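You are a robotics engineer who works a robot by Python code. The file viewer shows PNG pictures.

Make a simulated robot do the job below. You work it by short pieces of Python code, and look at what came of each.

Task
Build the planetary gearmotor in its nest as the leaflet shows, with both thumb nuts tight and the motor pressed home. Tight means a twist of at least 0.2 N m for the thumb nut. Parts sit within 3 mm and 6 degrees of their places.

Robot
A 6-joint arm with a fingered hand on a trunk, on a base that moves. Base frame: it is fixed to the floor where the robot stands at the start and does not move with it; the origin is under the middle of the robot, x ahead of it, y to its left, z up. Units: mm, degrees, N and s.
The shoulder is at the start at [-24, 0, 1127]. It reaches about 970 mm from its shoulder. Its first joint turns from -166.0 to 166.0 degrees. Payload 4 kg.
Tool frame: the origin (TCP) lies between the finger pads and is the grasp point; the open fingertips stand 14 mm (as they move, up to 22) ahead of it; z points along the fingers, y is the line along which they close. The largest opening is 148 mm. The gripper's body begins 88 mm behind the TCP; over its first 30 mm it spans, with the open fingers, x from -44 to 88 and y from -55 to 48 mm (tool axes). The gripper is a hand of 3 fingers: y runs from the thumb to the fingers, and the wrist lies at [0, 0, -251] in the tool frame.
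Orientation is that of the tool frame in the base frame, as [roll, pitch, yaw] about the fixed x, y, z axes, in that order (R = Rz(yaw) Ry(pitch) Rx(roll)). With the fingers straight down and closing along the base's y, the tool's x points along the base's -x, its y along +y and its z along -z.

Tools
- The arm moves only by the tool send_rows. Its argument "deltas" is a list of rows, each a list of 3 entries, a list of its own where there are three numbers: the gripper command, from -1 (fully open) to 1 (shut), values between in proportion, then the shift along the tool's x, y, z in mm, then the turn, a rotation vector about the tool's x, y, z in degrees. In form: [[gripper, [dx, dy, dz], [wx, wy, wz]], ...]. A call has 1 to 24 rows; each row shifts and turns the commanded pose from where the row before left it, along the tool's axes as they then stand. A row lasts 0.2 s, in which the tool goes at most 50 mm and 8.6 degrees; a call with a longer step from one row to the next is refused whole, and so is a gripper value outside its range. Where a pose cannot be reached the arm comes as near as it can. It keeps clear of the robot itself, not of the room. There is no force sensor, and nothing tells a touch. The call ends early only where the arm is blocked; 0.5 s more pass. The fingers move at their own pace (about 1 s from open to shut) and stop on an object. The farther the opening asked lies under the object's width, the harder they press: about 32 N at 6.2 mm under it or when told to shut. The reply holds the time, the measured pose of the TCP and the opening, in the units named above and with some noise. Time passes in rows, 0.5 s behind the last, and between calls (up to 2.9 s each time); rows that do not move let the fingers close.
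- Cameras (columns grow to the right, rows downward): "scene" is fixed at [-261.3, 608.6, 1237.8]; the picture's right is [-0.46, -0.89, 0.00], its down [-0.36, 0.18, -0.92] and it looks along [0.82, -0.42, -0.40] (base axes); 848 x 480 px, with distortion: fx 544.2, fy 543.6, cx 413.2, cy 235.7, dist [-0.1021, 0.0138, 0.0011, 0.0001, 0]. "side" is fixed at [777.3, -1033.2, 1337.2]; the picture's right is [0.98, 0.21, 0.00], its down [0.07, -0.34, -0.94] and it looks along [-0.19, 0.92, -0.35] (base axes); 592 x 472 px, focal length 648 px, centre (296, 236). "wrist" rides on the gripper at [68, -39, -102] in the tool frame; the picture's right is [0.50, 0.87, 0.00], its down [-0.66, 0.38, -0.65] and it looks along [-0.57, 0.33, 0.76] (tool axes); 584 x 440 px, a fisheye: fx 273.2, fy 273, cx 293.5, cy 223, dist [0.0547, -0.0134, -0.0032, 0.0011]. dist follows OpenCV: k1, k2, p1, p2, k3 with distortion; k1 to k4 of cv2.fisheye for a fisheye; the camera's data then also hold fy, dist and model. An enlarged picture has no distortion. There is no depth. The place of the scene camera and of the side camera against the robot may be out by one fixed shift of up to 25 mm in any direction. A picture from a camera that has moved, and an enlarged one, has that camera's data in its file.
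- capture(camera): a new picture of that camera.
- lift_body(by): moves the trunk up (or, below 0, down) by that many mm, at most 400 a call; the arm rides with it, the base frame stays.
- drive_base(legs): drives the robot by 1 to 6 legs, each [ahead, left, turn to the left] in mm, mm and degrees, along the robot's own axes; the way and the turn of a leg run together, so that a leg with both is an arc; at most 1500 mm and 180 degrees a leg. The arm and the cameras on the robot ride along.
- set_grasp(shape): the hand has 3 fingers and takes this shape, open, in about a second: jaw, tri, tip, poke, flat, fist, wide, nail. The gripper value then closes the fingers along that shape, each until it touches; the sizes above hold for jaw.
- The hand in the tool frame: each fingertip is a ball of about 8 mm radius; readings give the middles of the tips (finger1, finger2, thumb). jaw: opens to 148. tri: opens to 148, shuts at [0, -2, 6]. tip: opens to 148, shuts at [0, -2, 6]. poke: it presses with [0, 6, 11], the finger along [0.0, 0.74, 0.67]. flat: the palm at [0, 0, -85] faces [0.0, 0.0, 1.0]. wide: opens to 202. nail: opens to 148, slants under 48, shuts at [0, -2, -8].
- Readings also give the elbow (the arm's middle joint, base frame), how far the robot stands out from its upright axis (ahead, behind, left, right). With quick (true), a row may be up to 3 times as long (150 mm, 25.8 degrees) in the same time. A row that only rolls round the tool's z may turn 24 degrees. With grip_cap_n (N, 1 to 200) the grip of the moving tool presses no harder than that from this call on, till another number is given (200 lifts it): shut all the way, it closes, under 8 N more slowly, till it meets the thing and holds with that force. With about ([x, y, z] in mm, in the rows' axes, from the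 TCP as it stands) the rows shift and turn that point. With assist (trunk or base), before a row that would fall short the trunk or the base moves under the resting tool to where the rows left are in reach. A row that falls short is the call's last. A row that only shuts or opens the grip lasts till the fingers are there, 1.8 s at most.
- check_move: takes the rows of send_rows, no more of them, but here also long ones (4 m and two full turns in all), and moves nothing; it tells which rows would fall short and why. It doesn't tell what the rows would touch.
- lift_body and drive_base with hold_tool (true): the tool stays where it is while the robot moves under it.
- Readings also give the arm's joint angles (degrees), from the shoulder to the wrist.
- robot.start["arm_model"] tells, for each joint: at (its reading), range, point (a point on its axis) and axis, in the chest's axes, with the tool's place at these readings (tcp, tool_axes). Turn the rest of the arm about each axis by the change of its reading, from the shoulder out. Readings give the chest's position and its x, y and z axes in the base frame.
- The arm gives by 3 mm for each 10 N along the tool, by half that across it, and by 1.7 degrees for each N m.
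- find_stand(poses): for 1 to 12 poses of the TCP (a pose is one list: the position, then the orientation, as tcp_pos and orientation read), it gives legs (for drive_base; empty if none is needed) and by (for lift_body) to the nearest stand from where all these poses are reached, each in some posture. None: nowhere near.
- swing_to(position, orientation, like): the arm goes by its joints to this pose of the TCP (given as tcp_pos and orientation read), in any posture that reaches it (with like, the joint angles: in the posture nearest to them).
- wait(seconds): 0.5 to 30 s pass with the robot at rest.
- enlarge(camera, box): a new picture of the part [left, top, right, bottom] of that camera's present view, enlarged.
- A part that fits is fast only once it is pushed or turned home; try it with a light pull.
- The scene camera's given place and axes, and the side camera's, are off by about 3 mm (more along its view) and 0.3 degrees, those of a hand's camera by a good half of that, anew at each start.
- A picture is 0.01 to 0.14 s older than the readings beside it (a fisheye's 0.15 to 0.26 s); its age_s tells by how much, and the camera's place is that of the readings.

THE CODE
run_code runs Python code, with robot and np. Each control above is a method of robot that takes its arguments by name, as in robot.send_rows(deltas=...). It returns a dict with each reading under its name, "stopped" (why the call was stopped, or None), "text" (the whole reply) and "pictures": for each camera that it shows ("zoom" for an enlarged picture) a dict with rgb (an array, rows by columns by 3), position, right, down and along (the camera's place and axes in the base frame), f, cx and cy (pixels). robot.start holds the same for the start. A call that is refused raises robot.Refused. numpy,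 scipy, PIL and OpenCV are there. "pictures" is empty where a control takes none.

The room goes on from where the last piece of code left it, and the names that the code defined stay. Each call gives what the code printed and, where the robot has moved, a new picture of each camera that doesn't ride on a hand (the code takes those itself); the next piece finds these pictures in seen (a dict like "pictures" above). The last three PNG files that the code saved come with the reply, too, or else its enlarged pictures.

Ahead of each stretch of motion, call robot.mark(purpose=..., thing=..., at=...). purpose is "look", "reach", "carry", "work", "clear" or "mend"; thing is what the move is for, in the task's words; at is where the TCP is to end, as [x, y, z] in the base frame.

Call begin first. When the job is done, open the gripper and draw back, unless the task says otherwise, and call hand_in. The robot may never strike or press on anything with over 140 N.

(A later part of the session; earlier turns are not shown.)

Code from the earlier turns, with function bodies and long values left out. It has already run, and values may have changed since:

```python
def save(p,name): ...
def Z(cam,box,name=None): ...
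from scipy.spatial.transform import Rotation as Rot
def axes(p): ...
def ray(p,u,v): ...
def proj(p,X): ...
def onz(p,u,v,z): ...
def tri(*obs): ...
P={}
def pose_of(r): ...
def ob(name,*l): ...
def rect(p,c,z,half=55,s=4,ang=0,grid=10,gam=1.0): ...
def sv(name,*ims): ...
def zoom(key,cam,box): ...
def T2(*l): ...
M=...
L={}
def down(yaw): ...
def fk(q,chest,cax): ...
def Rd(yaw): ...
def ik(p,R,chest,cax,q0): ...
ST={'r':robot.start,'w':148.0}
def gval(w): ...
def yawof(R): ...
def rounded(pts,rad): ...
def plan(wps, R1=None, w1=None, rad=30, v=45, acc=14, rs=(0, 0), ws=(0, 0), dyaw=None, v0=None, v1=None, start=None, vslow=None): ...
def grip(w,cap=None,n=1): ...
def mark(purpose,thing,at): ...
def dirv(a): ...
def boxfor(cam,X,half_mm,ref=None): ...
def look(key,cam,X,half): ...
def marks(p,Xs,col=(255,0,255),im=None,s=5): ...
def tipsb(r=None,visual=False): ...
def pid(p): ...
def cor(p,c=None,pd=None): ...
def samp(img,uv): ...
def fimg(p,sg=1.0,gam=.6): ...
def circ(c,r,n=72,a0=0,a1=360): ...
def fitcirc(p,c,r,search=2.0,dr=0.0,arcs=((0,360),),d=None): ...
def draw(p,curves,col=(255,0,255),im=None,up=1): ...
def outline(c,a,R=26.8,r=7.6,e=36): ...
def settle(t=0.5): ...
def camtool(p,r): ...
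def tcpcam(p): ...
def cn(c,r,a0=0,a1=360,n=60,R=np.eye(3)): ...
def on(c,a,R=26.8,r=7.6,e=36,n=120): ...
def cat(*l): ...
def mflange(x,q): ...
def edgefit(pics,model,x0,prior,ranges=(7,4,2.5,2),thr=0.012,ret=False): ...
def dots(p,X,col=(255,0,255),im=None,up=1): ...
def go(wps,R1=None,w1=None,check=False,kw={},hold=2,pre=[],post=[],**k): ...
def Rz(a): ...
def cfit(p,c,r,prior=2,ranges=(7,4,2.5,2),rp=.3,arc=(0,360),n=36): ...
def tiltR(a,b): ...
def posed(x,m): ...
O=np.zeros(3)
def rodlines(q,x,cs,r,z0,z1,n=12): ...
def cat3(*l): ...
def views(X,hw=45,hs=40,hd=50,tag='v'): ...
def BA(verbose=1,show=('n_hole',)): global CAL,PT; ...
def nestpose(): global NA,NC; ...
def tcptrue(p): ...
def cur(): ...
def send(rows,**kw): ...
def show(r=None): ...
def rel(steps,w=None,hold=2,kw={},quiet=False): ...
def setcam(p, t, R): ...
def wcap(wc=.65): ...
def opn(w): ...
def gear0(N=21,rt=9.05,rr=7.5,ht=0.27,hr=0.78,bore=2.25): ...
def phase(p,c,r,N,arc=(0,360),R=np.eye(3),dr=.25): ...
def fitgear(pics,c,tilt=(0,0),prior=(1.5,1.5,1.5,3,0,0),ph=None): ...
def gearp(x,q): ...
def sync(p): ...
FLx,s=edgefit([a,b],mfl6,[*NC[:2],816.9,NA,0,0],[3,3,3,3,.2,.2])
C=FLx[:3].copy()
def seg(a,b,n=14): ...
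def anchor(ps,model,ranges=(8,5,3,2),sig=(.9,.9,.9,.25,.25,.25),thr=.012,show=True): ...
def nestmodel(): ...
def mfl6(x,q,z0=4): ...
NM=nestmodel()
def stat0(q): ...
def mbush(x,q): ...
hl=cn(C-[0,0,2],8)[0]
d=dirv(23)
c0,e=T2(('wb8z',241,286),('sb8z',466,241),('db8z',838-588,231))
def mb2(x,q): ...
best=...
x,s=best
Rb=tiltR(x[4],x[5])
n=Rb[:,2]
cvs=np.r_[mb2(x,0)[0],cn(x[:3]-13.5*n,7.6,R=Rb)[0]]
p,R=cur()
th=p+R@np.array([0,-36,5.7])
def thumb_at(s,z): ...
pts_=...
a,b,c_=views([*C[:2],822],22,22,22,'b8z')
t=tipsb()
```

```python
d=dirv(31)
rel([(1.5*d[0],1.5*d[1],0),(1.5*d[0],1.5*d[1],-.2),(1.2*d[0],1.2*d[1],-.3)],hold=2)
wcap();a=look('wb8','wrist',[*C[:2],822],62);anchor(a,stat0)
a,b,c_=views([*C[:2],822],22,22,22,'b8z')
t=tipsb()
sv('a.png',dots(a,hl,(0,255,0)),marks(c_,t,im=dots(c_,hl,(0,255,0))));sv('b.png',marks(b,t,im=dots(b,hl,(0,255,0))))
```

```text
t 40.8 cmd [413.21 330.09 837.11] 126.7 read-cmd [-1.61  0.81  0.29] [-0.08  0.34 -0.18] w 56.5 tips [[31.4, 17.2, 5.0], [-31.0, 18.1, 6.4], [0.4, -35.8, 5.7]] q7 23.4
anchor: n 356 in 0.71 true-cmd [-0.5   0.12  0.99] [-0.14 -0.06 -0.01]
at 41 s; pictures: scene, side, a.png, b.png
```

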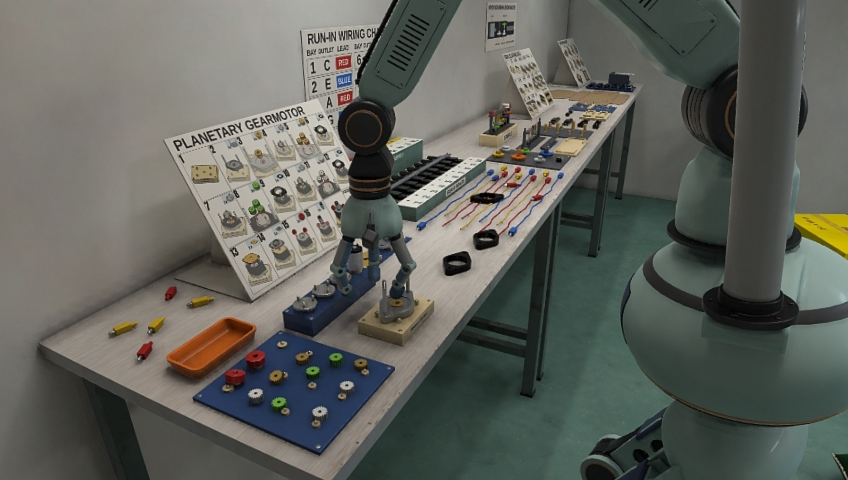

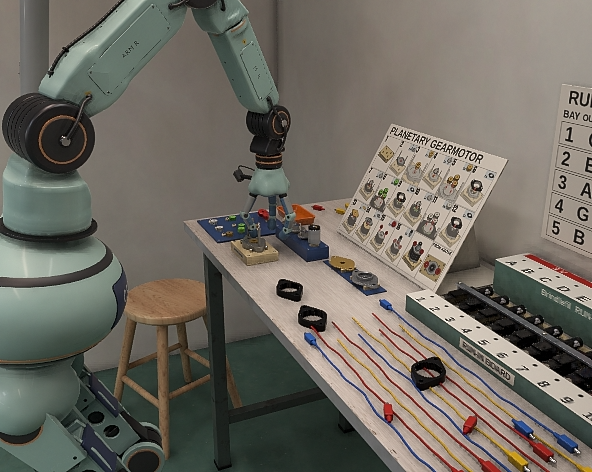

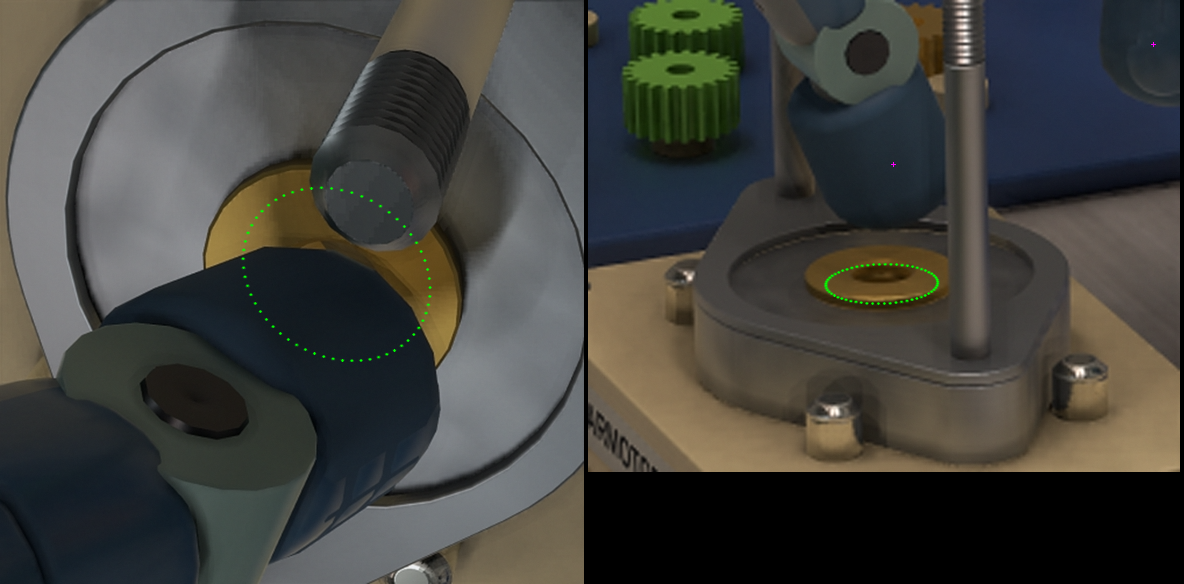

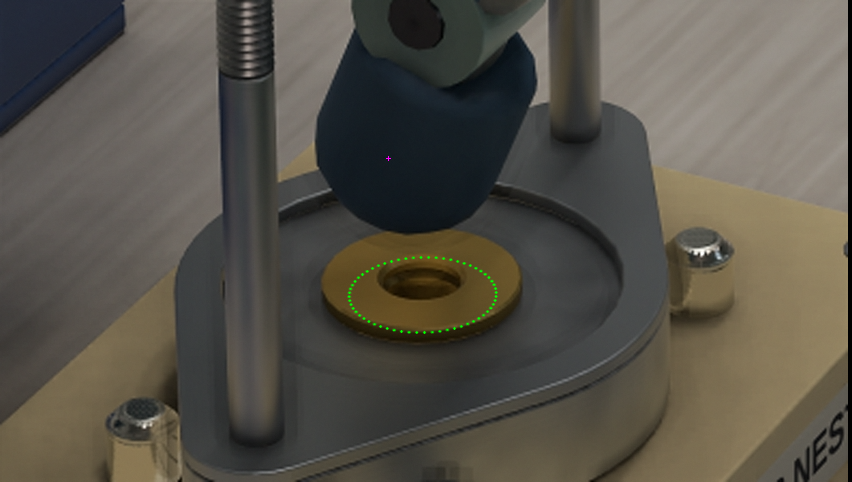

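```python
x,s=cfit([P['sb8z'],P['db8z'],P['wb8z']],[*C[:2],816.9],10.9,ranges=(6,4,2));print('bush',x,s)
def mcar(x,q):
    R,h=x[6],x[7];ps=[13.2*dirv(120*k) for k in range(3)]
    return posed(x,cat3(cn(O,R,n=60),rodlines(q,x,ps,2.0,2,h-1.5,6),*[cn(p+[0,0,h],1.3,n=8) for p in ps]))
a=zoom('sc_car2','scene',[280,255,380,320]);b=P['sd_car'];w_=P['wb_car']
for k,l in M.items(): L[k]=T2(*l)[0]
L['c3b']=onz(cor(P['sc_car']),417,170,L['c3a'][2])
CAR={}
for i in '123':
    ps=np.array([L['c'+i+k] for k in 'abc']);c0=ps.mean(0);d=ps[0]-c0;an=np.degrees(np.arctan2(d[1],d[0]))
    x,s=edgefit([P['sc_car'],b,w_],mcar,[*c0[:2],821.2,an,0,0,18,9.4],[1,1,2,3,0,0,.7,1],ranges=(6,4,2.5,2));CAR[i]=x;print(i,c0,an,x,s)
def carcurves(x): return [circ(x[:3],x[6]),circ(x[:3]-[0,0,4],x[6]),circ(x[:3]-[0,0,10],11)]
cvs=sum([carcurves(x) for x in CAR.values()],[])
p=P['sc_car'];im=dots(p,np.concatenate([mcar(x,cor(p))[0] for x in CAR.values()]),up=2)
sv('a.png',draw(p,[c for x in CAR.values() for c in carcurves(x)[1:]],(0,255,0),im=im,up=2)[300:960,200:1100])
sv('b.png',draw(b,cvs,up=2)[220:620,280:800],draw(w_,cvs))
print(PT['rk3'],PT['rk1'])
```

```text
bush [381.45 306.62 816.57  10.97] (0.69, 0.42)
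1 [435.76 434.47 830.55] 36.4835217022877 [435.58 434.97 821.75  36.13   0.     0.    18.15   9.23] (0.76, 0.47)
2 [463.84 395.88 830.58] 69.26043043711593 [463.73 396.44 821.73  71.14   0.     0.    18.25   9.31] (0.68, 0.5)
3 [492.49 357.06 830.78] 106.68372076813132 [492.01 357.65 821.91 106.03   0.     0.    18.15   9.18] (0.63, 0.43)
[407.2  434.96 811.02] [509.6  294.83 811.38]
at 41 s; pictures: a.png, b.png
```

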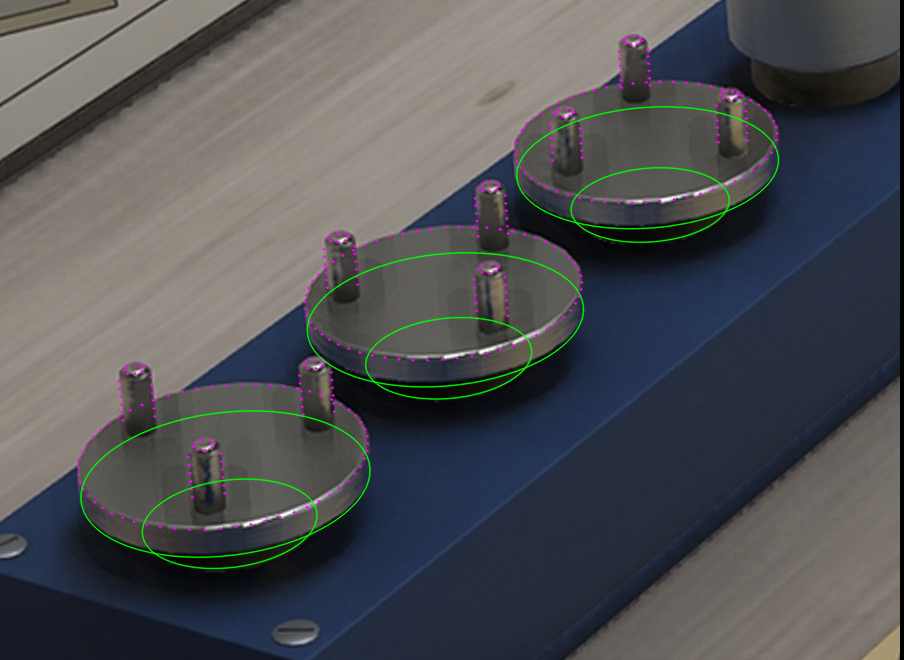

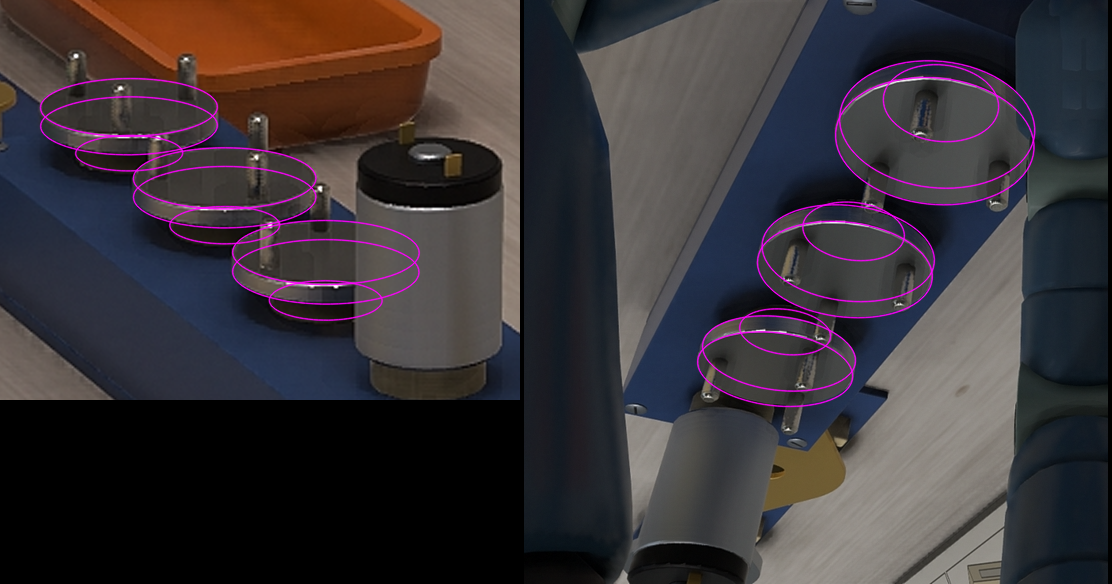

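```python
def onplane(key,uv,tcp,ang,off=11):
    q=cor(P[key]);o,d=ray(q,*uv);n=dirv(ang+90);sg=np.sign((o-tcp)@n);t=((tcp-o)@n+sg*off)/(d@n);X=o+t*d-tcp;return np.array([X@dirv(ang),X[2]])
print('r82',[onplane('sd_tip',u,np.array([401.9,-70.7,1053.5]),30) for u in [(484,88),(528,199)]])
print('r50',[onplane('sc_tip3',u,np.array([709.6,3,797.3]),22.8) for u in [(150,133)]],[onplane('sc_tip3',u,np.array([709.6,3,797.3]),262.8) for u in [(694,13),(643,154)]])
tt=tcptrue(P['wb1'])[0];print('r27',[onplane('sb1',u,tt,95.6) for u in [(173,96),(243,203)]],[onplane('db1',u,tt,215.6) for u in [(962-852,52),(1034-852,145)]])
tt=tcptrue(P['wb2'])[0];print('r16.5',[onplane('sb2',u,tt,96) for u in [(731-588,123),(836-588,256)]])
tt=tcptrue(P['wb7'])[0];print('r36',[onplane('db7z',u,tt,216.6) for u in [(695-588,70)]])
```

```text
r82 [array([66.14, 48.19]), array([77.47, 16.43])]
r50 [array([59.83, 15.29])] [array([63.39, 49.31]), array([52.79, 18.38])]
r27 [array([54.51, 43.06]), array([43.06, 11.97])] [array([57.34, 42.91]), array([38.24, 15.58])]
r16.5 [array([47.33, 40.33]), array([33.72,  9.95])]
r36 [array([45.19, 16.59])]
at 41 s; pictures: none, as the robot has not moved
```

```python
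def fingerpts(r):
    rs=[8,16.5,27,36,50,82]
    pip=(np.interp(r,rs,[42,47,55,58,62,66]),np.interp(r,rs,[39,40,43,45,47,48]));dip=(np.interp(r,rs,[27,33.7,41,46,56,77.5]),np.interp(r,rs,[8,10,13,15,16,16.4]))
    tip=(r+1,-5.3);K=np.array([tip,dip,pip,(37,88)]);out=[]
    for i,(ra,rb) in enumerate([(9.3,11),(11,11.5),(11.5,12)]):
        for t in np.linspace(0,1,7): out.append([*(K[i]+(K[i+1]-K[i])*t),ra+(rb-ra)*t])
    return np.array(out)
def handpts(p,R,w):
    F=fingerpts(w/2+7);X=[];rad=[]
    for a in(30,150,270):
        X.append(np.c_[F[:,0]*np.cos(np.radians(a)),F[:,0]*np.sin(np.radians(a)),-F[:,1]]);rad.append(F[:,2])
    X.append([[72,-42,-108]]);rad.append([22])
    return p+np.concatenate(X)@R.T,np.concatenate(rad)
def clr(p,R,w,obs):
    X,rad=handpts(p,R,w);out={}
    for n,(c,r,zt) in obs.items():
        dr=np.maximum(np.linalg.norm(X[:,:2]-np.array(c)[:2],axis=1)-r,0);dz=np.maximum(X[:,2]-zt,0);out[n]=(np.hypot(dr,dz)-rad).min()
    return out
def pathclr(rows,obs,start=None):
    p,R=start or cur();res={};w=ST['w']
    for g,d,wv in rows:
        w1=(1-g)*74
        for t in(.25,.5,.75,1):
            c=clr(p+R@np.array(d)*t,R@Rot.from_rotvec(np.radians(wv)*t).as_matrix(),max(w+(w1-w)*t,ST.get('held',0)),obs)
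            for k,v in c.items(): res[k]=min(res.get(k,1e9),v)
        p=p+R@np.array(d);R=R@Rot.from_rotvec(np.radians(wv)).as_matrix();w=w1
    return {k:round(float(v),1) for k,v in res.items() if v<12}
OB={'rodL':(C+36*dirv(FLx[3]),2.9,872.5),'rodR':(C-36*dirv(FLx[3]),2.9,872.5),'motor':(L['motor'],14.2,861)}
def addcar(i):
    x=CAR[i];OB['car'+i]=(x[:3],18.2,821.6)
    for k in range(3): OB['pin%s%d'%(i,k)]=(x[:3]+13.2*dirv(x[3]+120*k),2,831)
def delcar(i):
    for k in list(OB):
        if k=='car'+i or k.startswith('pin'+i): del OB[k]
for i in '23': addcar(i)
def go(wps,R1=None,w1=None,check=False,kw={},hold=2,pre=[],post=[],minclr=0.5,dry=False,**k):
    rows,poses,w1=plan(wps,R1,w1,**k)
    c=pathclr(rows,OB);print('clearance',c)
    if dry: return rows
    if c and min(c.values())<minclr: raise Exception('too close')
    if check:
        t=robot.check_move(deltas=rows[:24])['text']
        if not t.startswith('every'): print(t); raise Exception('reach')
    rows=pre+rows+post
    rows=rows+[[rows[-1][0],[0,0,0],[0,0,0]]]*hold
    r=send(rows,**kw); ST['w']=w1; print(len(rows),'rows;',end=' '); show(); return r
sync(P['wb8']);p,R=cur();c1=CAR['1'][:3]
print(clr(np.r_[c1[:2],825.6],Rd(131.5),45,OB),clr(np.r_[C[:2],832],Rd(129),40,OB))
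mark('reach','output carrier',np.r_[c1[:2],825.6])
go([p+[6,4,45],np.r_[c1[:2],892],np.r_[c1[:2],852]],Rd(131.5),48,rad=28,check=True)
a,b,c_=views(c1,55,40,45,'c1')
sv('a.png',draw(a,carcurves(CAR['1'])[:1]))
```

```text
{'rodL': np.float64(56.1981223639805), 'rodR': np.float64(106.3253071087745), 'motor': np.float64(76.19422217890765), 'car2': np.float64(0.7306869063339096), 'pin20': np.float64(2.124149808212243), 'pin21': np.float64(22.918843489441166), 'pin22': np.float64(23.169030187912945), 'car3': np.float64(39.828886119824695), 'pin30': np.float64(40.179162265965736), 'pin31': np.float64(60.955835102093296), 'pin32': np.float64(59.37082705906516)} {'rodL': np.float64(3.404293260631949), 'rodR': np.float64(7.02104361244664), 'motor': np.float64(68.23768116245057), 'car2': np.float64(75.63189028232429), 'pin20': np.float64(99.3620534804676), 'pin21': np.float64(77.25228296421832), 'pin22': np.float64(93.13434064172523), 'car3': np.float64(71.94120404954536), 'pin30': np.float64(92.15290492745605), 'pin31': np.float64(72.65754500450586), 'pin32': np.float64(92.88528608899247)}
clearance {'pin20': 11.7}
9 rows; t 42.9 cmd [435.58 434.97 852.  ] 131.5 read-cmd [ 0.22 -1.27  0.3 ] [ 0.54  0.75 -0.2 ] w 46.9 tips [[27.8, 15.8, 6.1], [-28.6, 15.9, 5.6], [0.9, -32.4, 5.8]] q7 20.2
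at 43 s; pictures: scene, side, a.png
```

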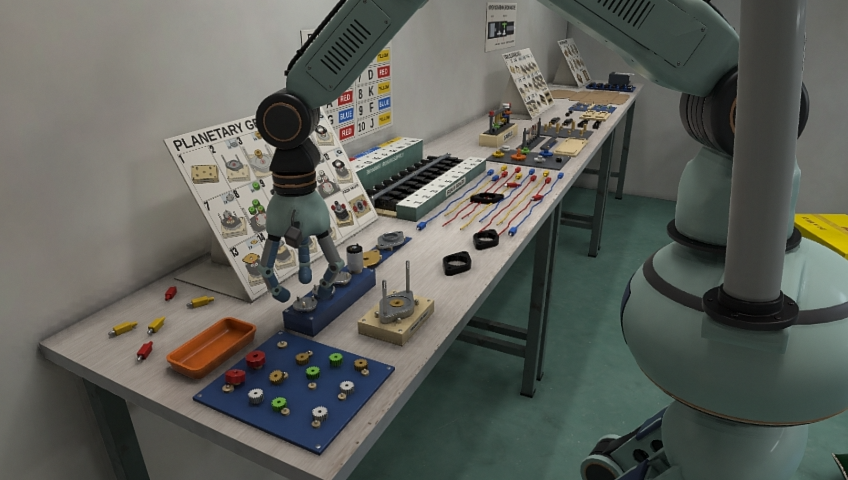

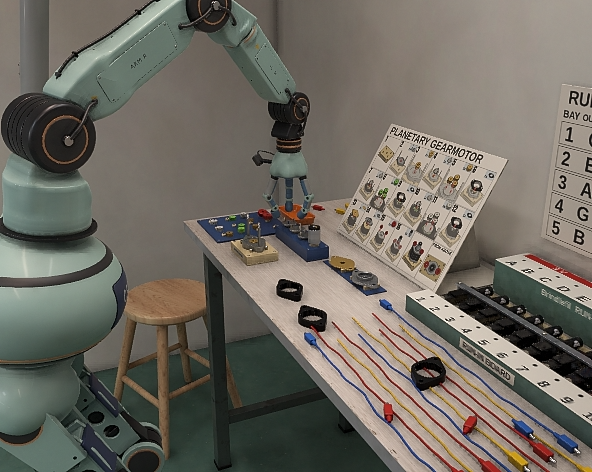

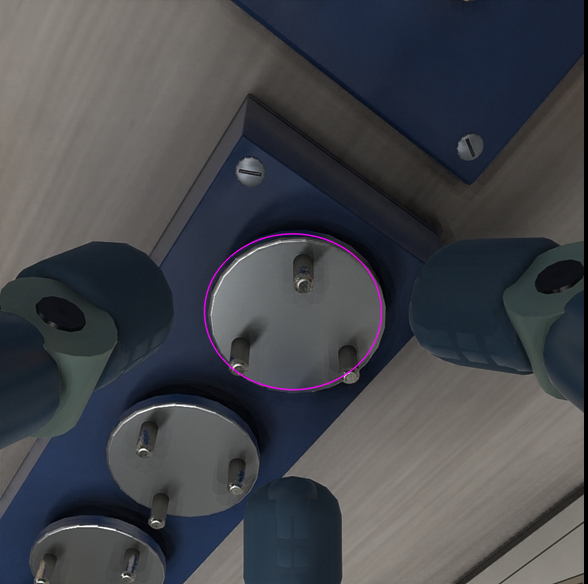

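```python
PT['trB']=tri((cor(P['wb1']),331,352),(cor(P['wc1']),470,147))[0];print(PT['trB'],onz(cor(P['wb1']),331,352,786.9))
PT['trB']=onz(cor(P['wb1']),331,352,786.9)
def statrack(q,cars='123'):
    l=[cn(PT[k]-[0,0,.1],2.9,n=24) for k in('rk3','trB','rk1','rk2')]
    for i in cars: l.append(mcar(CAR[i],q))
    return cat3(*l)
anchor(P['wc1'],statrack)
x,s=edgefit([P['wc1'],P['sc_car'],P['sd_car']],mcar,CAR['1'],[1,1,1,2,0,0,.3,.5],ranges=(5,3,2));print(x,s);CAR['1']=x
sv('c.png',dots(P['wc1'],statrack(cor(P['wc1']))[0]))
sync(P['wc1']);c1=x[:3]
tg=np.r_[c1[:2],c1[2]-1.1+5.6];mark('reach','output carrier',tg)
go([tg+[0,0,17],tg],Rd(131.5),44,v=12,acc=6,rad=8,hold=0,ws=(0,20),minclr=0)
grip(0,cap=6)
a,b,c_=views(c1,40,35,40,'c2')
sv('a.png',a['rgb'],marks(b,tipsb()))
```

```text
[426.81 479.35 785.69] [425.48 479.41 786.9 ]
anchor: n 341 in 0.79 true-cmd [-1.36 -1.19  0.88] [ 0.3   0.17 -0.07]
[435.57 434.99 821.79  36.14   0.     0.    18.16   9.3 ] (0.77, 0.44)
clearance {'car2': 1.0, 'pin20': 2.3}
4 rows; t 44.0 cmd [435.57 434.99 826.29] 131.5 read-cmd [0.53 1.71 0.51] [ 0.08  0.21 -0.3 ] w 43.5 tips [[26.4, 13.7, 5.8], [-26.0, 15.2, 5.4], [0.3, -30.0, 6.0]] q7 21.1
t 45.1 cmd [435.57 434.99 826.29] 131.5 read-cmd [0.43 1.31 0.91] [ 0.15  0.13 -0.3 ] w 33.5 tips [[21.3, 12.0, 5.4], [-21.0, 12.2, 6.0], [-0.2, -24.0, 5.3]] q7 21.1
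at 45 s; pictures: scene, side, c.png, a.png
```

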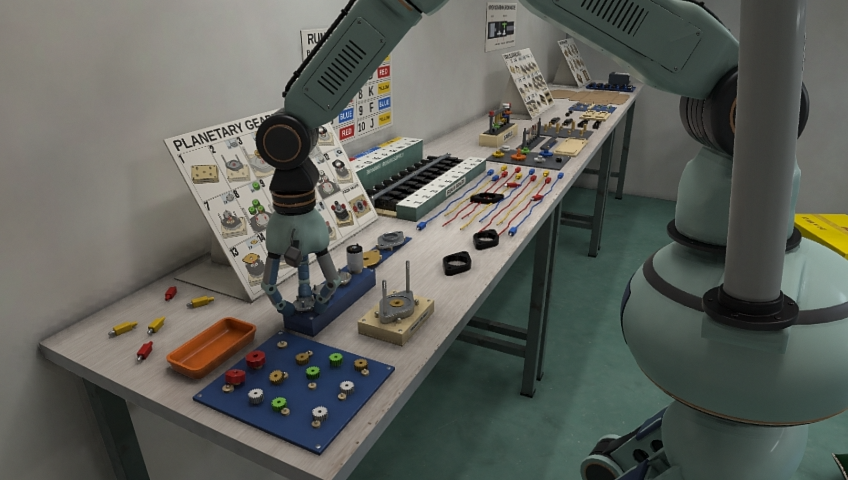

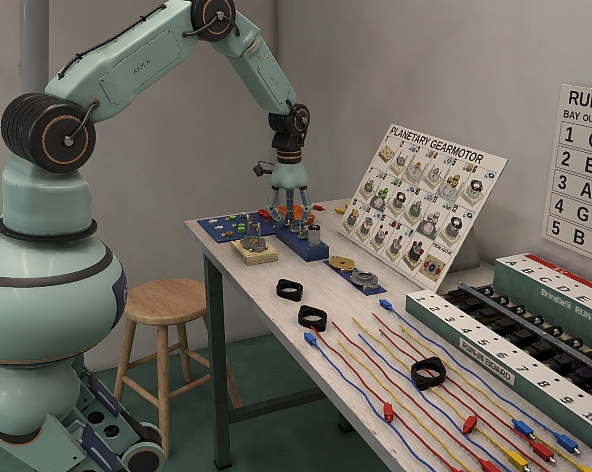

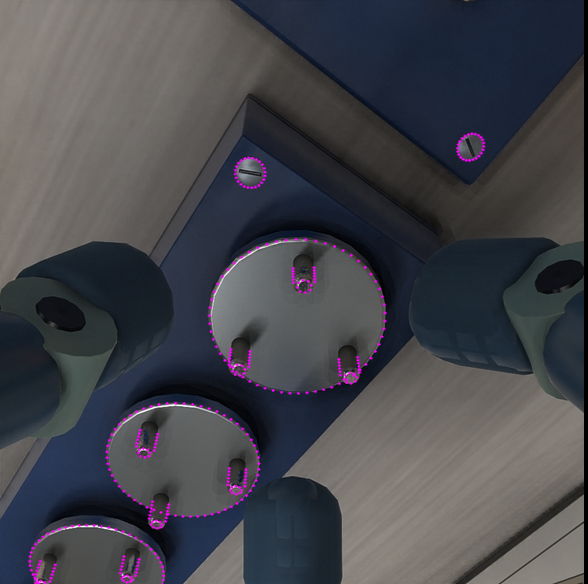

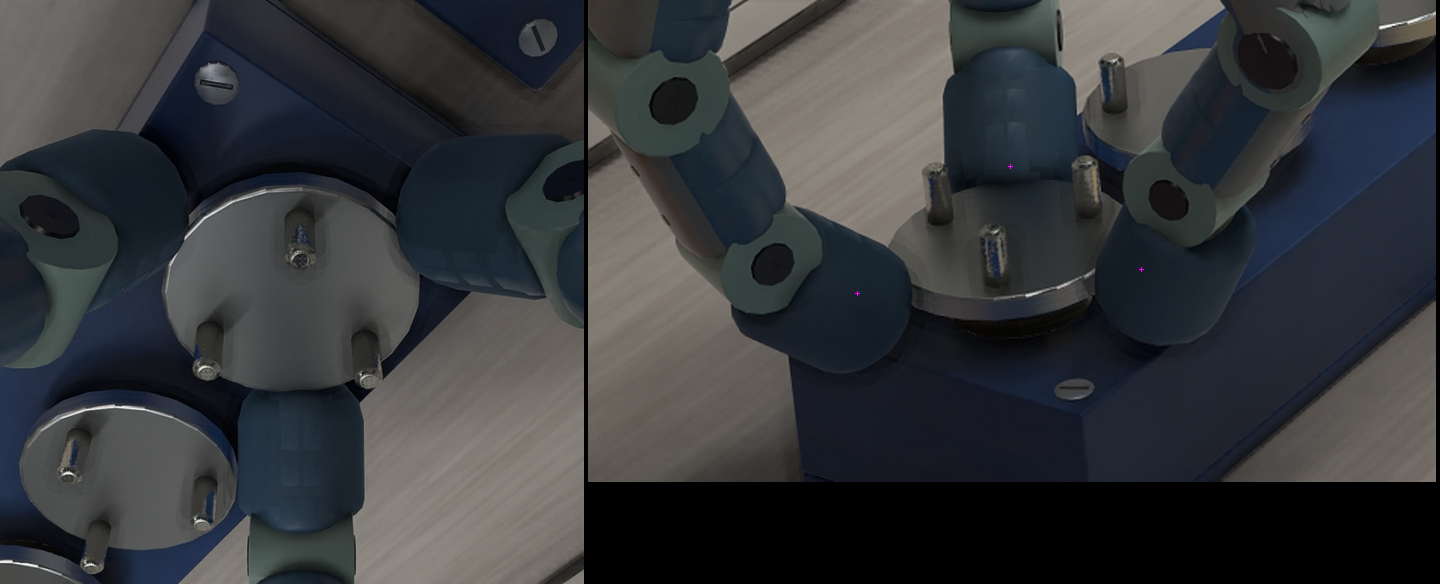

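```python
p,R=cur();ST['held']=34
mark('carry','output carrier',np.r_[C[:2],831.5])
go([p+[0,0,48]],None,v=12,acc=5,hold=1)
X=c1+[0,0,42]
a,b,c_=views(X,40,30,32,'c3')
sv('a.png',a['rgb']);sv('b.png',b['rgb'],c_['rgb'])
```

```text
clearance {'car2': 2.5, 'pin20': 2.9}
8 rows; t 46.9 cmd [435.57 434.99 874.29] 131.5 read-cmd [ 0.73  2.31 -0.79] [-0.27  0.3  -0.2 ] w 34.5 tips [[20.0, 11.8, 4.7], [-21.0, 12.2, 6.0], [-0.2, -24.0, 5.3]] q7 20.8
at 47 s; pictures: scene, side, a.png, b.png
```

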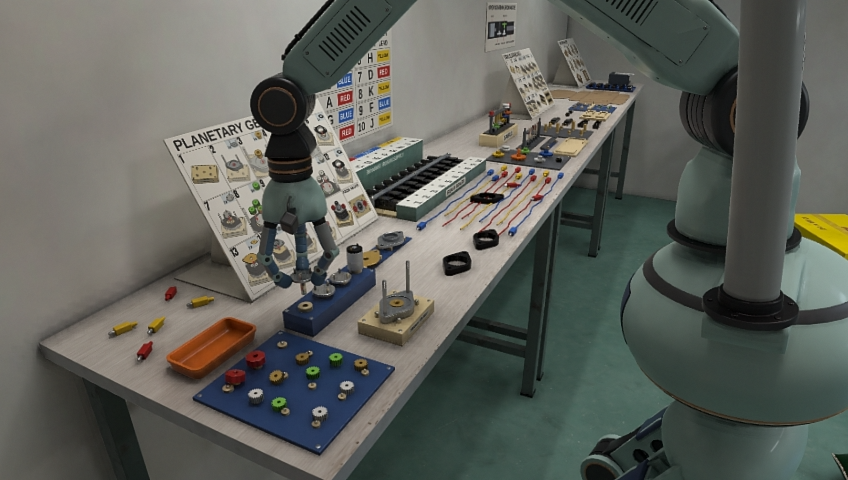

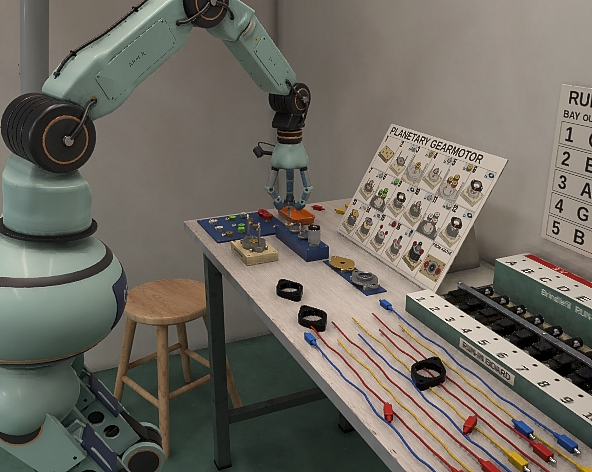

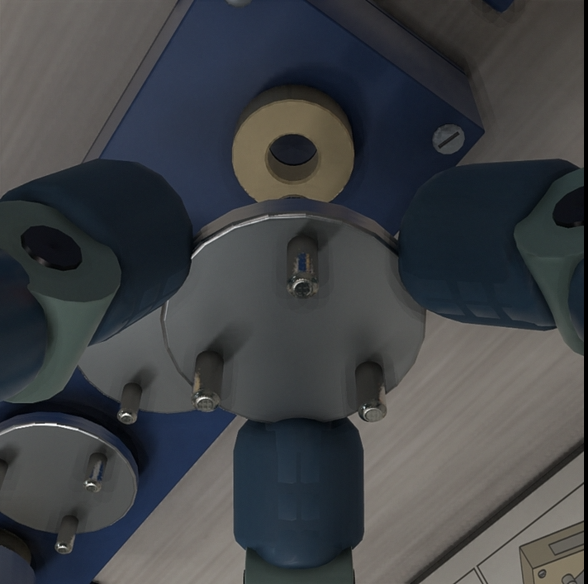

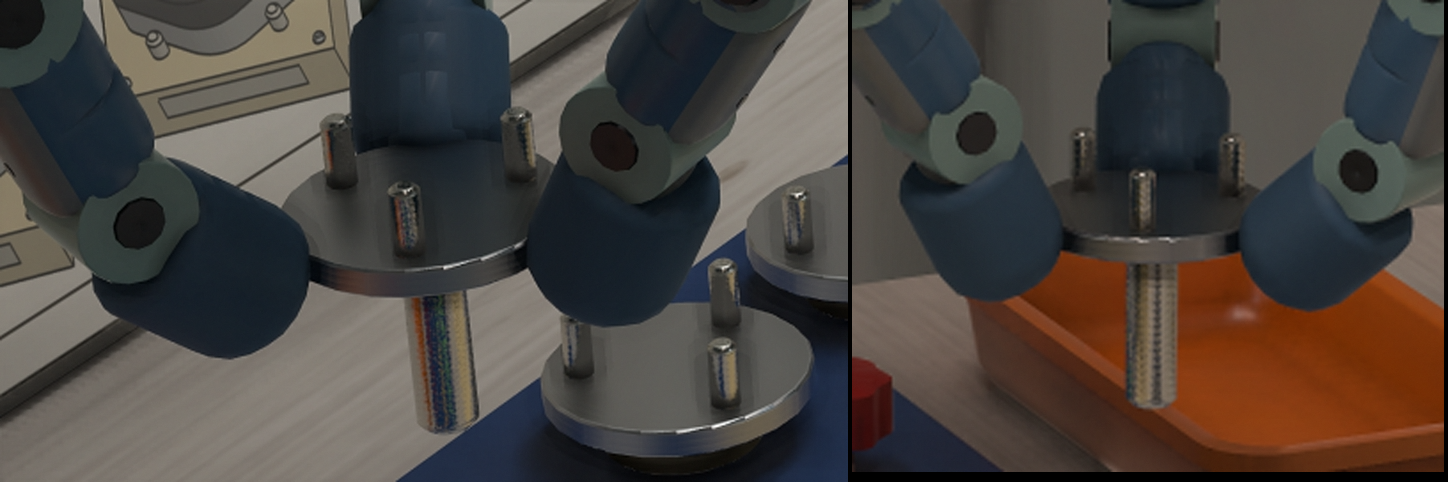

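```python
def mcar1(x,q):
    ps=[13.2*dirv(120*k) for k in range(3)]
    return posed(x,cat3(cn(O,18.16,n=60),rodlines(q,x,ps,2.0,2,7.8,6),*[cn(p+[0,0,9.3],1.3,n=8) for p in ps],rodlines(q,x,[(0,0)],3.95,-29,-13,14)))
a,b,c_=P['wc3'],P['sc3'],P['dc3']
x,s=edgefit([b,c_],mcar1,[*(c1+[0,0,47.5]),36,0,0],[2,2,2,3,4,4],ranges=(12,8,5,3,2));print(x,s)
anchor(a,lambda q:cat3(mcar1(x,q),statrack(q,'3')))
x,s=edgefit([a,b,c_],mcar1,x,[2,2,2,3,4,4],ranges=(4,3,2));print(x,s)
Rc=tiltR(x[4],x[5])@Rz(x[3])
sv('b.png',*[draw(p,[cn(x[:3]-32*Rc[:,2],3.5,R=Rc)[0]],(0,255,0),im=dots(p,mcar1(x,cor(p))[0])) for p in (b,c_)])
def inhand(x,p):
    t,R=tcptrue(p);return R.T@(x[:3]-t),R.T@tiltR(x[4],x[5])@Rz(x[3])
def handfor(h,pos,yaw,tilt=(0,0)):
    R=tiltR(*tilt)@Rz(yaw)@h[1].T;return np.array(pos)-R@h[0],R
h=inhand(x,a);print(h[0]);t1,R1=handfor(h,[*C[:2],852],x[3]-2.5);print(t1,Rot.from_matrix(R1).as_euler('xyz',degrees=True),clr(t1-[0,0,25],R1,40,OB))
```

```text
[436.19 435.19 868.84  35.96  -0.48   0.51] (0.68, 0.27)
anchor: n 214 in 0.74 true-cmd [ 1.28  0.38 -1.69] [ 0.04 -0.09 -0.18]
[436.21 435.18 868.82  35.95  -0.44   0.58] (0.66, 0.35)
[ 0.29 -0.61  3.78]
[381.86 306.85 855.79] [179.18   0.08 128.82] {'rodL': np.float64(4.072646345616249), 'rodR': np.float64(7.308515641969862), 'motor': np.float64(68.21720809809817), 'car2': np.float64(74.86979846055786), 'pin20': np.float64(98.765563525179), 'pin21': np.float64(76.60053525141821), 'pin22': np.float64(92.46411746609603), 'car3': np.float64(71.47308242482515), 'pin30': np.float64(91.88960956342609), 'pin31': np.float64(72.31896586655525), 'pin32': np.float64(92.59738856491309)}
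at 47 s; pictures: b.png
```

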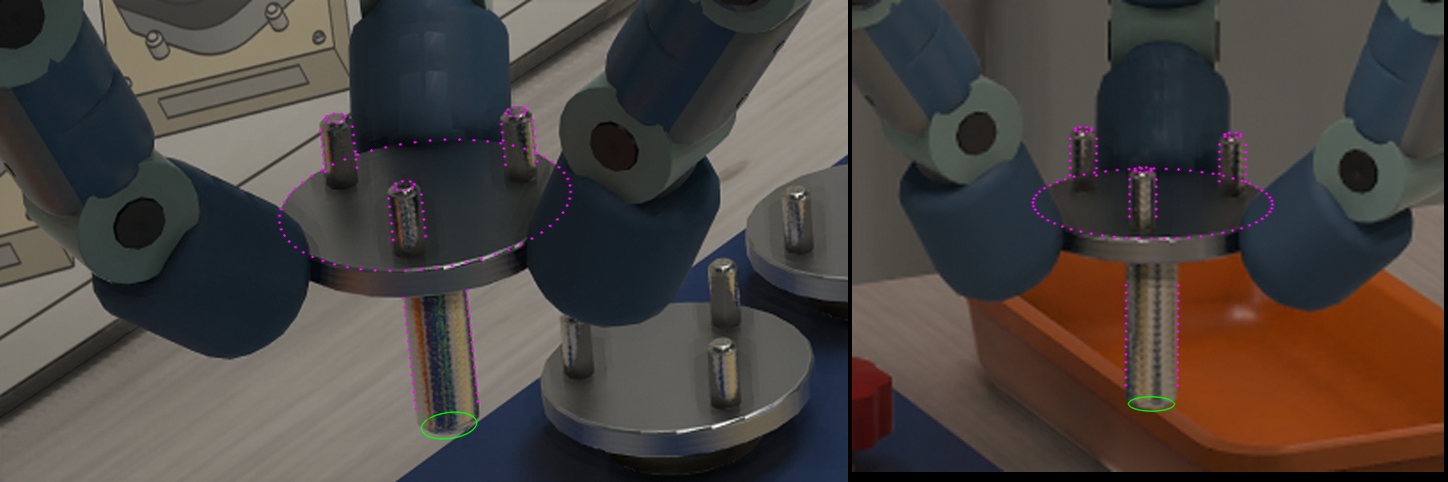

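```python
sync(a);p,R=cur();BUSH=np.array([381.35,306.68,816.7])
t1,R1=handfor(h,[*BUSH[:2],851.5],x[3]-2.3)
go([p+[0,0,24],np.r_[t1[:2],900],t1],R1,rad=22,vslow=((0,50),(25,12)),check=True)
a,b,c_=views([*C[:2],835],62,35,38,'c4')
anchor(a,stat0)
t,R=tcptrue(a);x0=np.r_[t+R@h[0],x[3]-2.3,0,0]
x,s=edgefit([a,b,c_],mcar1,x0,[2,2,2,3,4,4],ranges=(8,5,3,2));print(x0,x,s)
Rc=tiltR(x[4],x[5])@Rz(x[3]);tip=x[:3]-32*Rc[:,2];print('tip-bush',tip-BUSH)
sv('b.png',*[draw(p,[circ(BUSH,4.6),circ(BUSH,11)],(0,255,0),im=dots(p,mcar1(x,cor(p))[0])) for p in (b,c_)])
```

```text
clearance {'rodL': 3.6, 'rodR': 7.1}
11 rows; t 49.2 cmd [381.96 306.81 855.29] 129.0 read-cmd [1.64 1.59 1.21] [-0.57  0.21 -0.13] w 33.9 tips [[20.6, 11.8, 5.1], [-21.0, 12.2, 6.0], [-0.2, -24.0, 5.3]] q7 25.2
anchor: n 262 in 0.71 true-cmd [1.71 0.48 0.28] [ 0.03 -0.    0.  ]
[383.06 307.16 851.78  33.65   0.     0.  ] [382.54 307.58 852.67  34.79  -0.59  -0.47] (0.6, 0.54)
tip-bush [1.45 0.57 3.97]
at 49 s; pictures: scene, side, b.png
```

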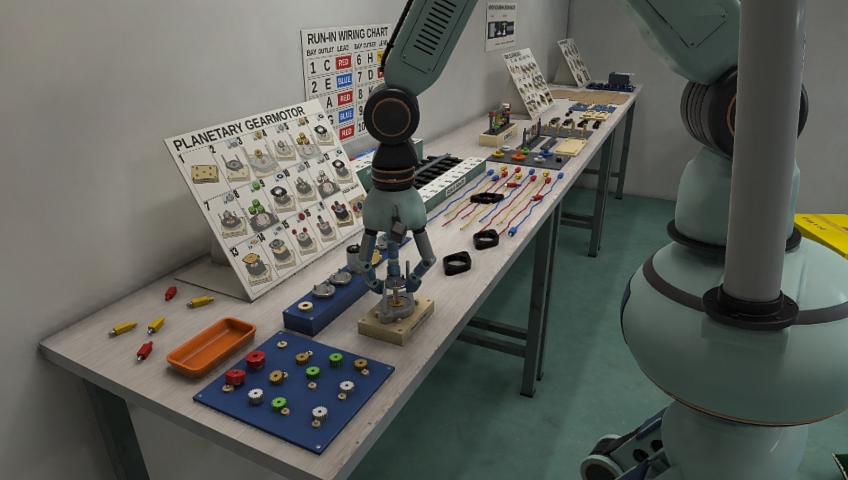

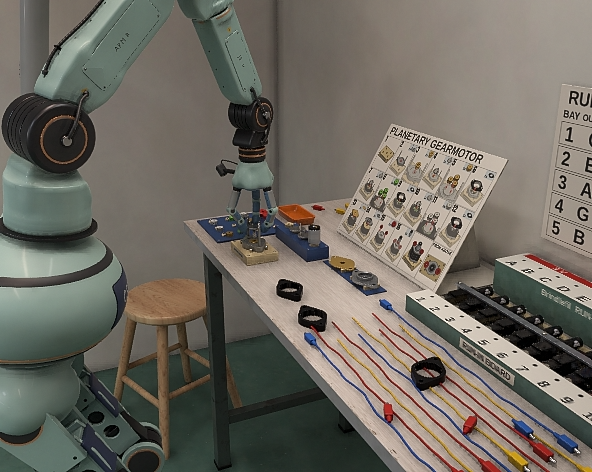

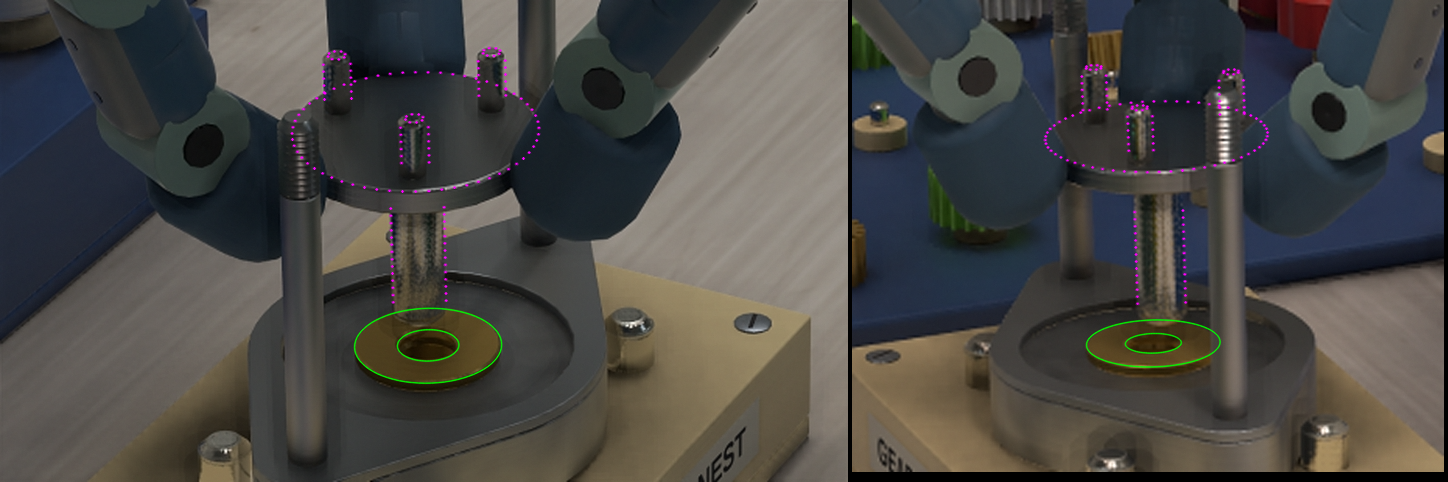

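```python
def stat1(q): return cat3(NM,mfl6(FLx,q))
rel([(-1.4,-.65,-1.2),(0,0,-1.5)],hold=2)
def look3(X,tag,hw=62,hs=35,hd=38,stat=None):
    a,b,c_=views(X,hw,hs,hd,tag);anchor(a,stat or stat1);return a,b,c_
a,b,c_=look3([*C[:2],835],'c5')
x,s=edgefit([a,b,c_],mcar1,x+[-1.4,-.65,-2.7,0,0,0],[2,2,2,3,4,4],ranges=(8,5,3,2));print(x,s)
Rc=tiltR(x[4],x[5])@Rz(x[3]);tip=x[:3]-32*Rc[:,2];print('tip-bush',tip-BUSH)
```

```text
t 50.3 cmd [380.56 306.16 852.59] 129.0 read-cmd [-1.06  1.94  1.61] [-0.57  0.21 -0.13] w 33.9 tips [[20.6, 11.8, 5.1], [-21.0, 12.2, 6.0], [-0.2, -24.0, 5.3]] q7 25.4
anchor: n 265 in 0.62 true-cmd [0.84 1.06 0.71] [-0.66 -0.82  0.01]
[380.69 307.2  849.8   34.64  -0.82  -0.82] (0.59, 0.55)
tip-bush [-0.2   0.07  1.11]
at 50 s; pictures: scene, side, 251_zoom.png, 252_zoom.png, 253_zoom.png
```

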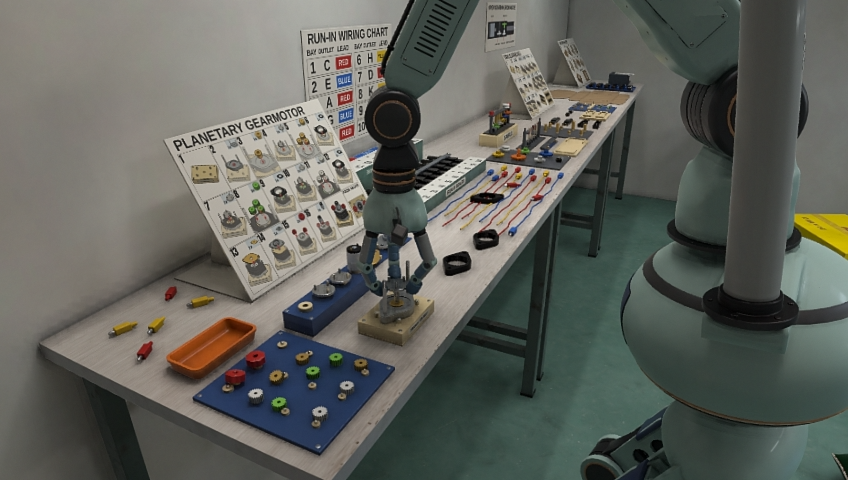

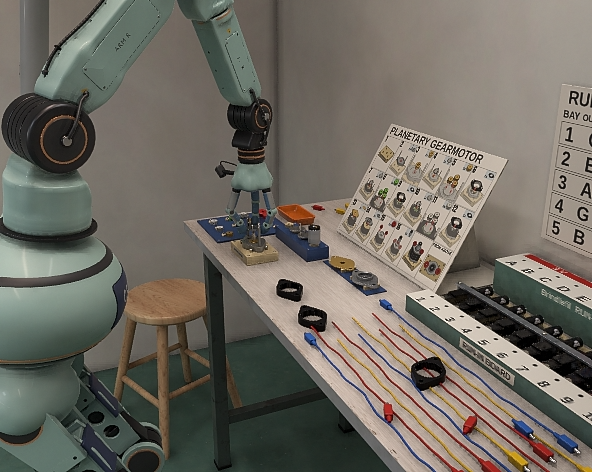

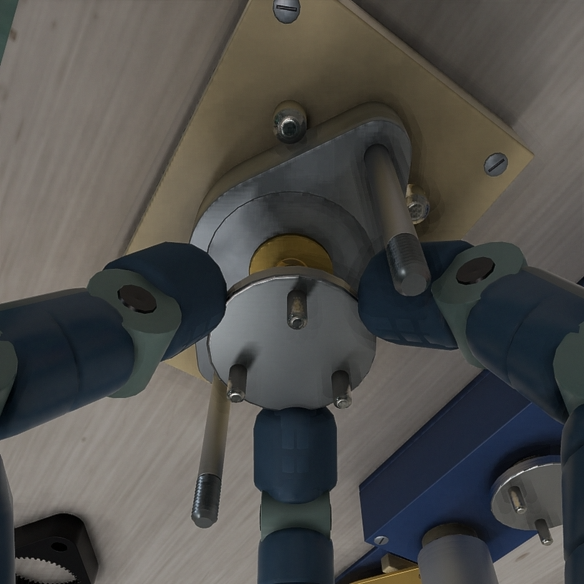

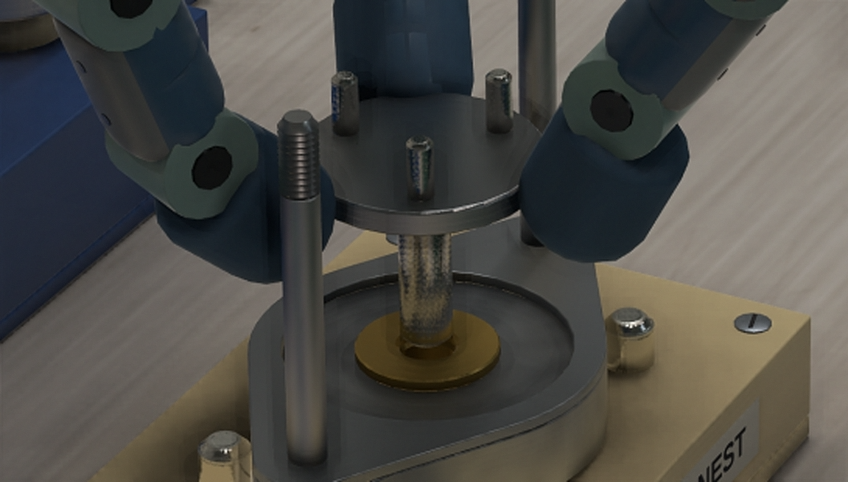

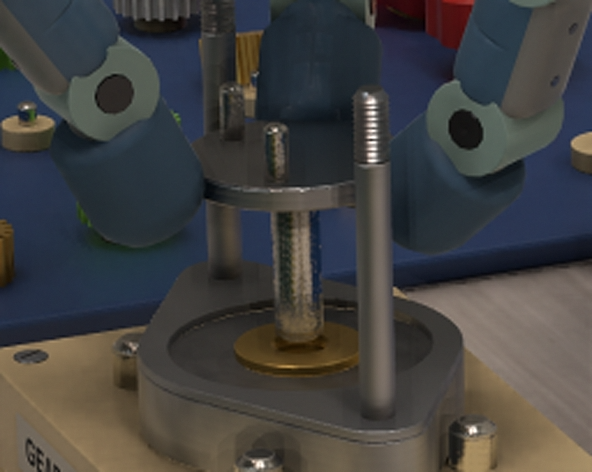

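```python
rel([(0.1,0,-2),(0.1,-.1,-3),(.1,-.1,-5),(.1,-.1,-6),(0,0,-3.7),(0,0,-1.5)],hold=1)
a,b,c_=look3([*C[:2],825],'c6')
x,s=edgefit([a,b,c_],mcar1,x+[.4,-.3,-21.2,0,0,0],[2,2,2,3,4,4],ranges=(8,5,3,2));print(x,s)
if abs(x[2]-828.6)<1.5 and s[0]>.4:
    mark('clear','output carrier',np.r_[C[:2],900]);ST['held']=0
    send(opn(48)*2)
    a,b,c_=look3([*C[:2],825],'c7')
    x,s=edgefit([a,b,c_],mcar1,[*BUSH[:2],820.8,x[3],0,0],[2,2,2,3,4,4],ranges=(8,5,3,2));print(x,s)
sv('a.png',dots(b,mcar1(x,cor(b))[0]))
```

```text
t 51.9 cmd [380.96 305.86 831.38] 129.0 read-cmd [-1.56  0.74  2.42] [-0.57  0.21 -0.13] w 33.9 tips [[20.6, 11.8, 5.1], [-21.4, 11.4, 6.4], [-0.2, -24.0, 5.3]] q7 26.4
anchor: n 285 in 0.8 true-cmd [0.38 0.86 1.86] [-0.77 -0.8  -0.05]
[380.74 306.46 829.37  32.39  -0.6   -0.64] (0.57, 0.48)
anchor: n 315 in 0.82 true-cmd [0.37 0.89 2.06] [-0.8  -0.3  -0.16]
[380.85 306.52 820.77  33.76  -0.34   0.24] (0.6, 0.5)
at 53 s; pictures: scene, side, a.png
```

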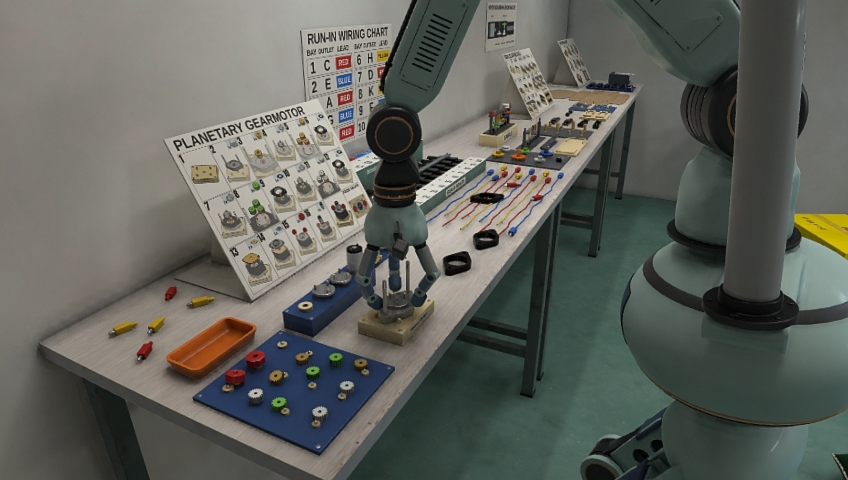

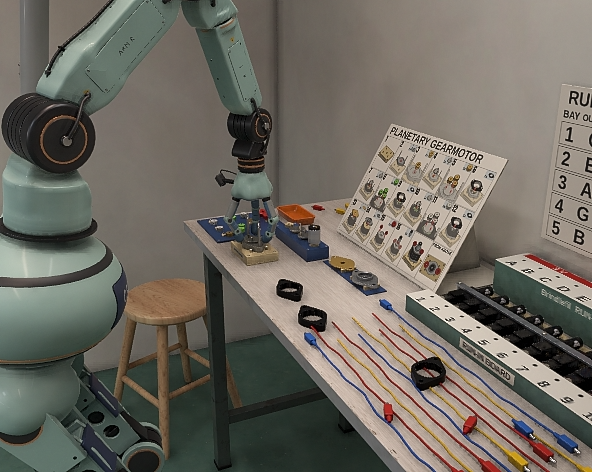

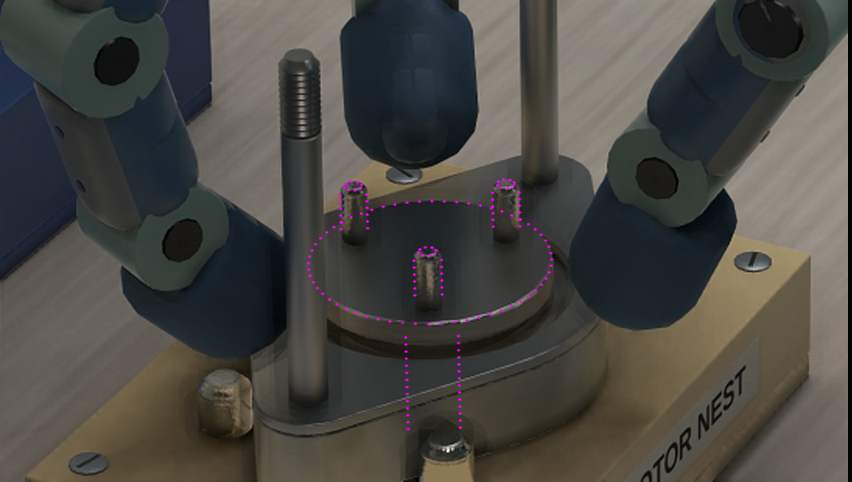

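```python
CARN=x.copy()
def mring(x,q): return posed(x,cat3(on(O,0,x[6],x[7]),cn([36,0,0],x[8],n=20),cn([-36,0,0],x[8],n=20)))
rA=(PT['rA1']+PT['rA2'])/2;d=PT['rA2']-PT['rA1'];aA=np.degrees(np.arctan2(d[1],d[0]))
s1=look('s_rA','scene',rA,42);s2=look('d_rA','side',rA,45)
xr,s=edgefit([s1,s2,P['w_car']],mring,[*rA,aA,0,0,26.8,7.6,3.3],[2,2,2,3,0,0,.5,.5,.4],ranges=(6,4,2.5,2),thr=.006);print(xr,s)
RA=xr.copy()
def spec(p,c,r,arc,Ns=range(44,66)):
    a=np.radians(np.arange(arc[0],arc[1],.25));im=fimg(p,.5).mean(2,keepdims=True)
    v=samp(im,proj(cor(p),np.array(c)+r*np.c_[np.cos(a),np.sin(a),0*a]))[:,0];v=(v-v.mean())*np.hanning(len(v))
    return {N:(v*np.exp(1j*N*a)).mean() for N in Ns}
ims=[]
for p in(s1,s2,P['w_car']):
    d=RA[:3]-cor(p)['position'];az=np.degrees(np.arctan2(d[1],d[0]))
    for r in(21.2,21.6,22):
        sp=spec(p,[*RA[:2],781.2],r,(az-45,az+45));N=max(sp,key=lambda k:abs(sp[k]));print(p['cam'],r,N,round(abs(sp[N]),4),'gap phase',round((np.degrees(np.angle(sp[54]))/54-RA[3])%(360/54),2))
    ims.append(rect(p,RA[:2],781.2,half=26,s=9,ang=RA[3],grid=0,gam=.5))
sv('a.png',*ims)
sv('b.png',*[rect(p,RA[:2],RA[2],half=26,s=9,ang=RA[3],grid=0,gam=.35) for p in(s1,s2,P['w_car'])])
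```

```text
[505.63 123.41 794.36 125.86   0.     0.    26.81   7.86   3.29] (0.93, 0.27)
scene 21.2 54 0.0038 gap phase 4.05
scene 21.6 57 0.0047 gap phase 5.99
scene 22 57 0.0183 gap phase 6.62
side 21.2 56 0.0059 gap phase 0.06
side 21.6 56 0.02 gap phase 0.16
side 22 56 0.0366 gap phase 0.19
wrist 21.2 54 0.0159 gap phase 0.2
wrist 21.6 54 0.0251 gap phase 0.16
wrist 22 54 0.0271 gap phase 0.15
at 53 s; pictures: a.png, b.png
```

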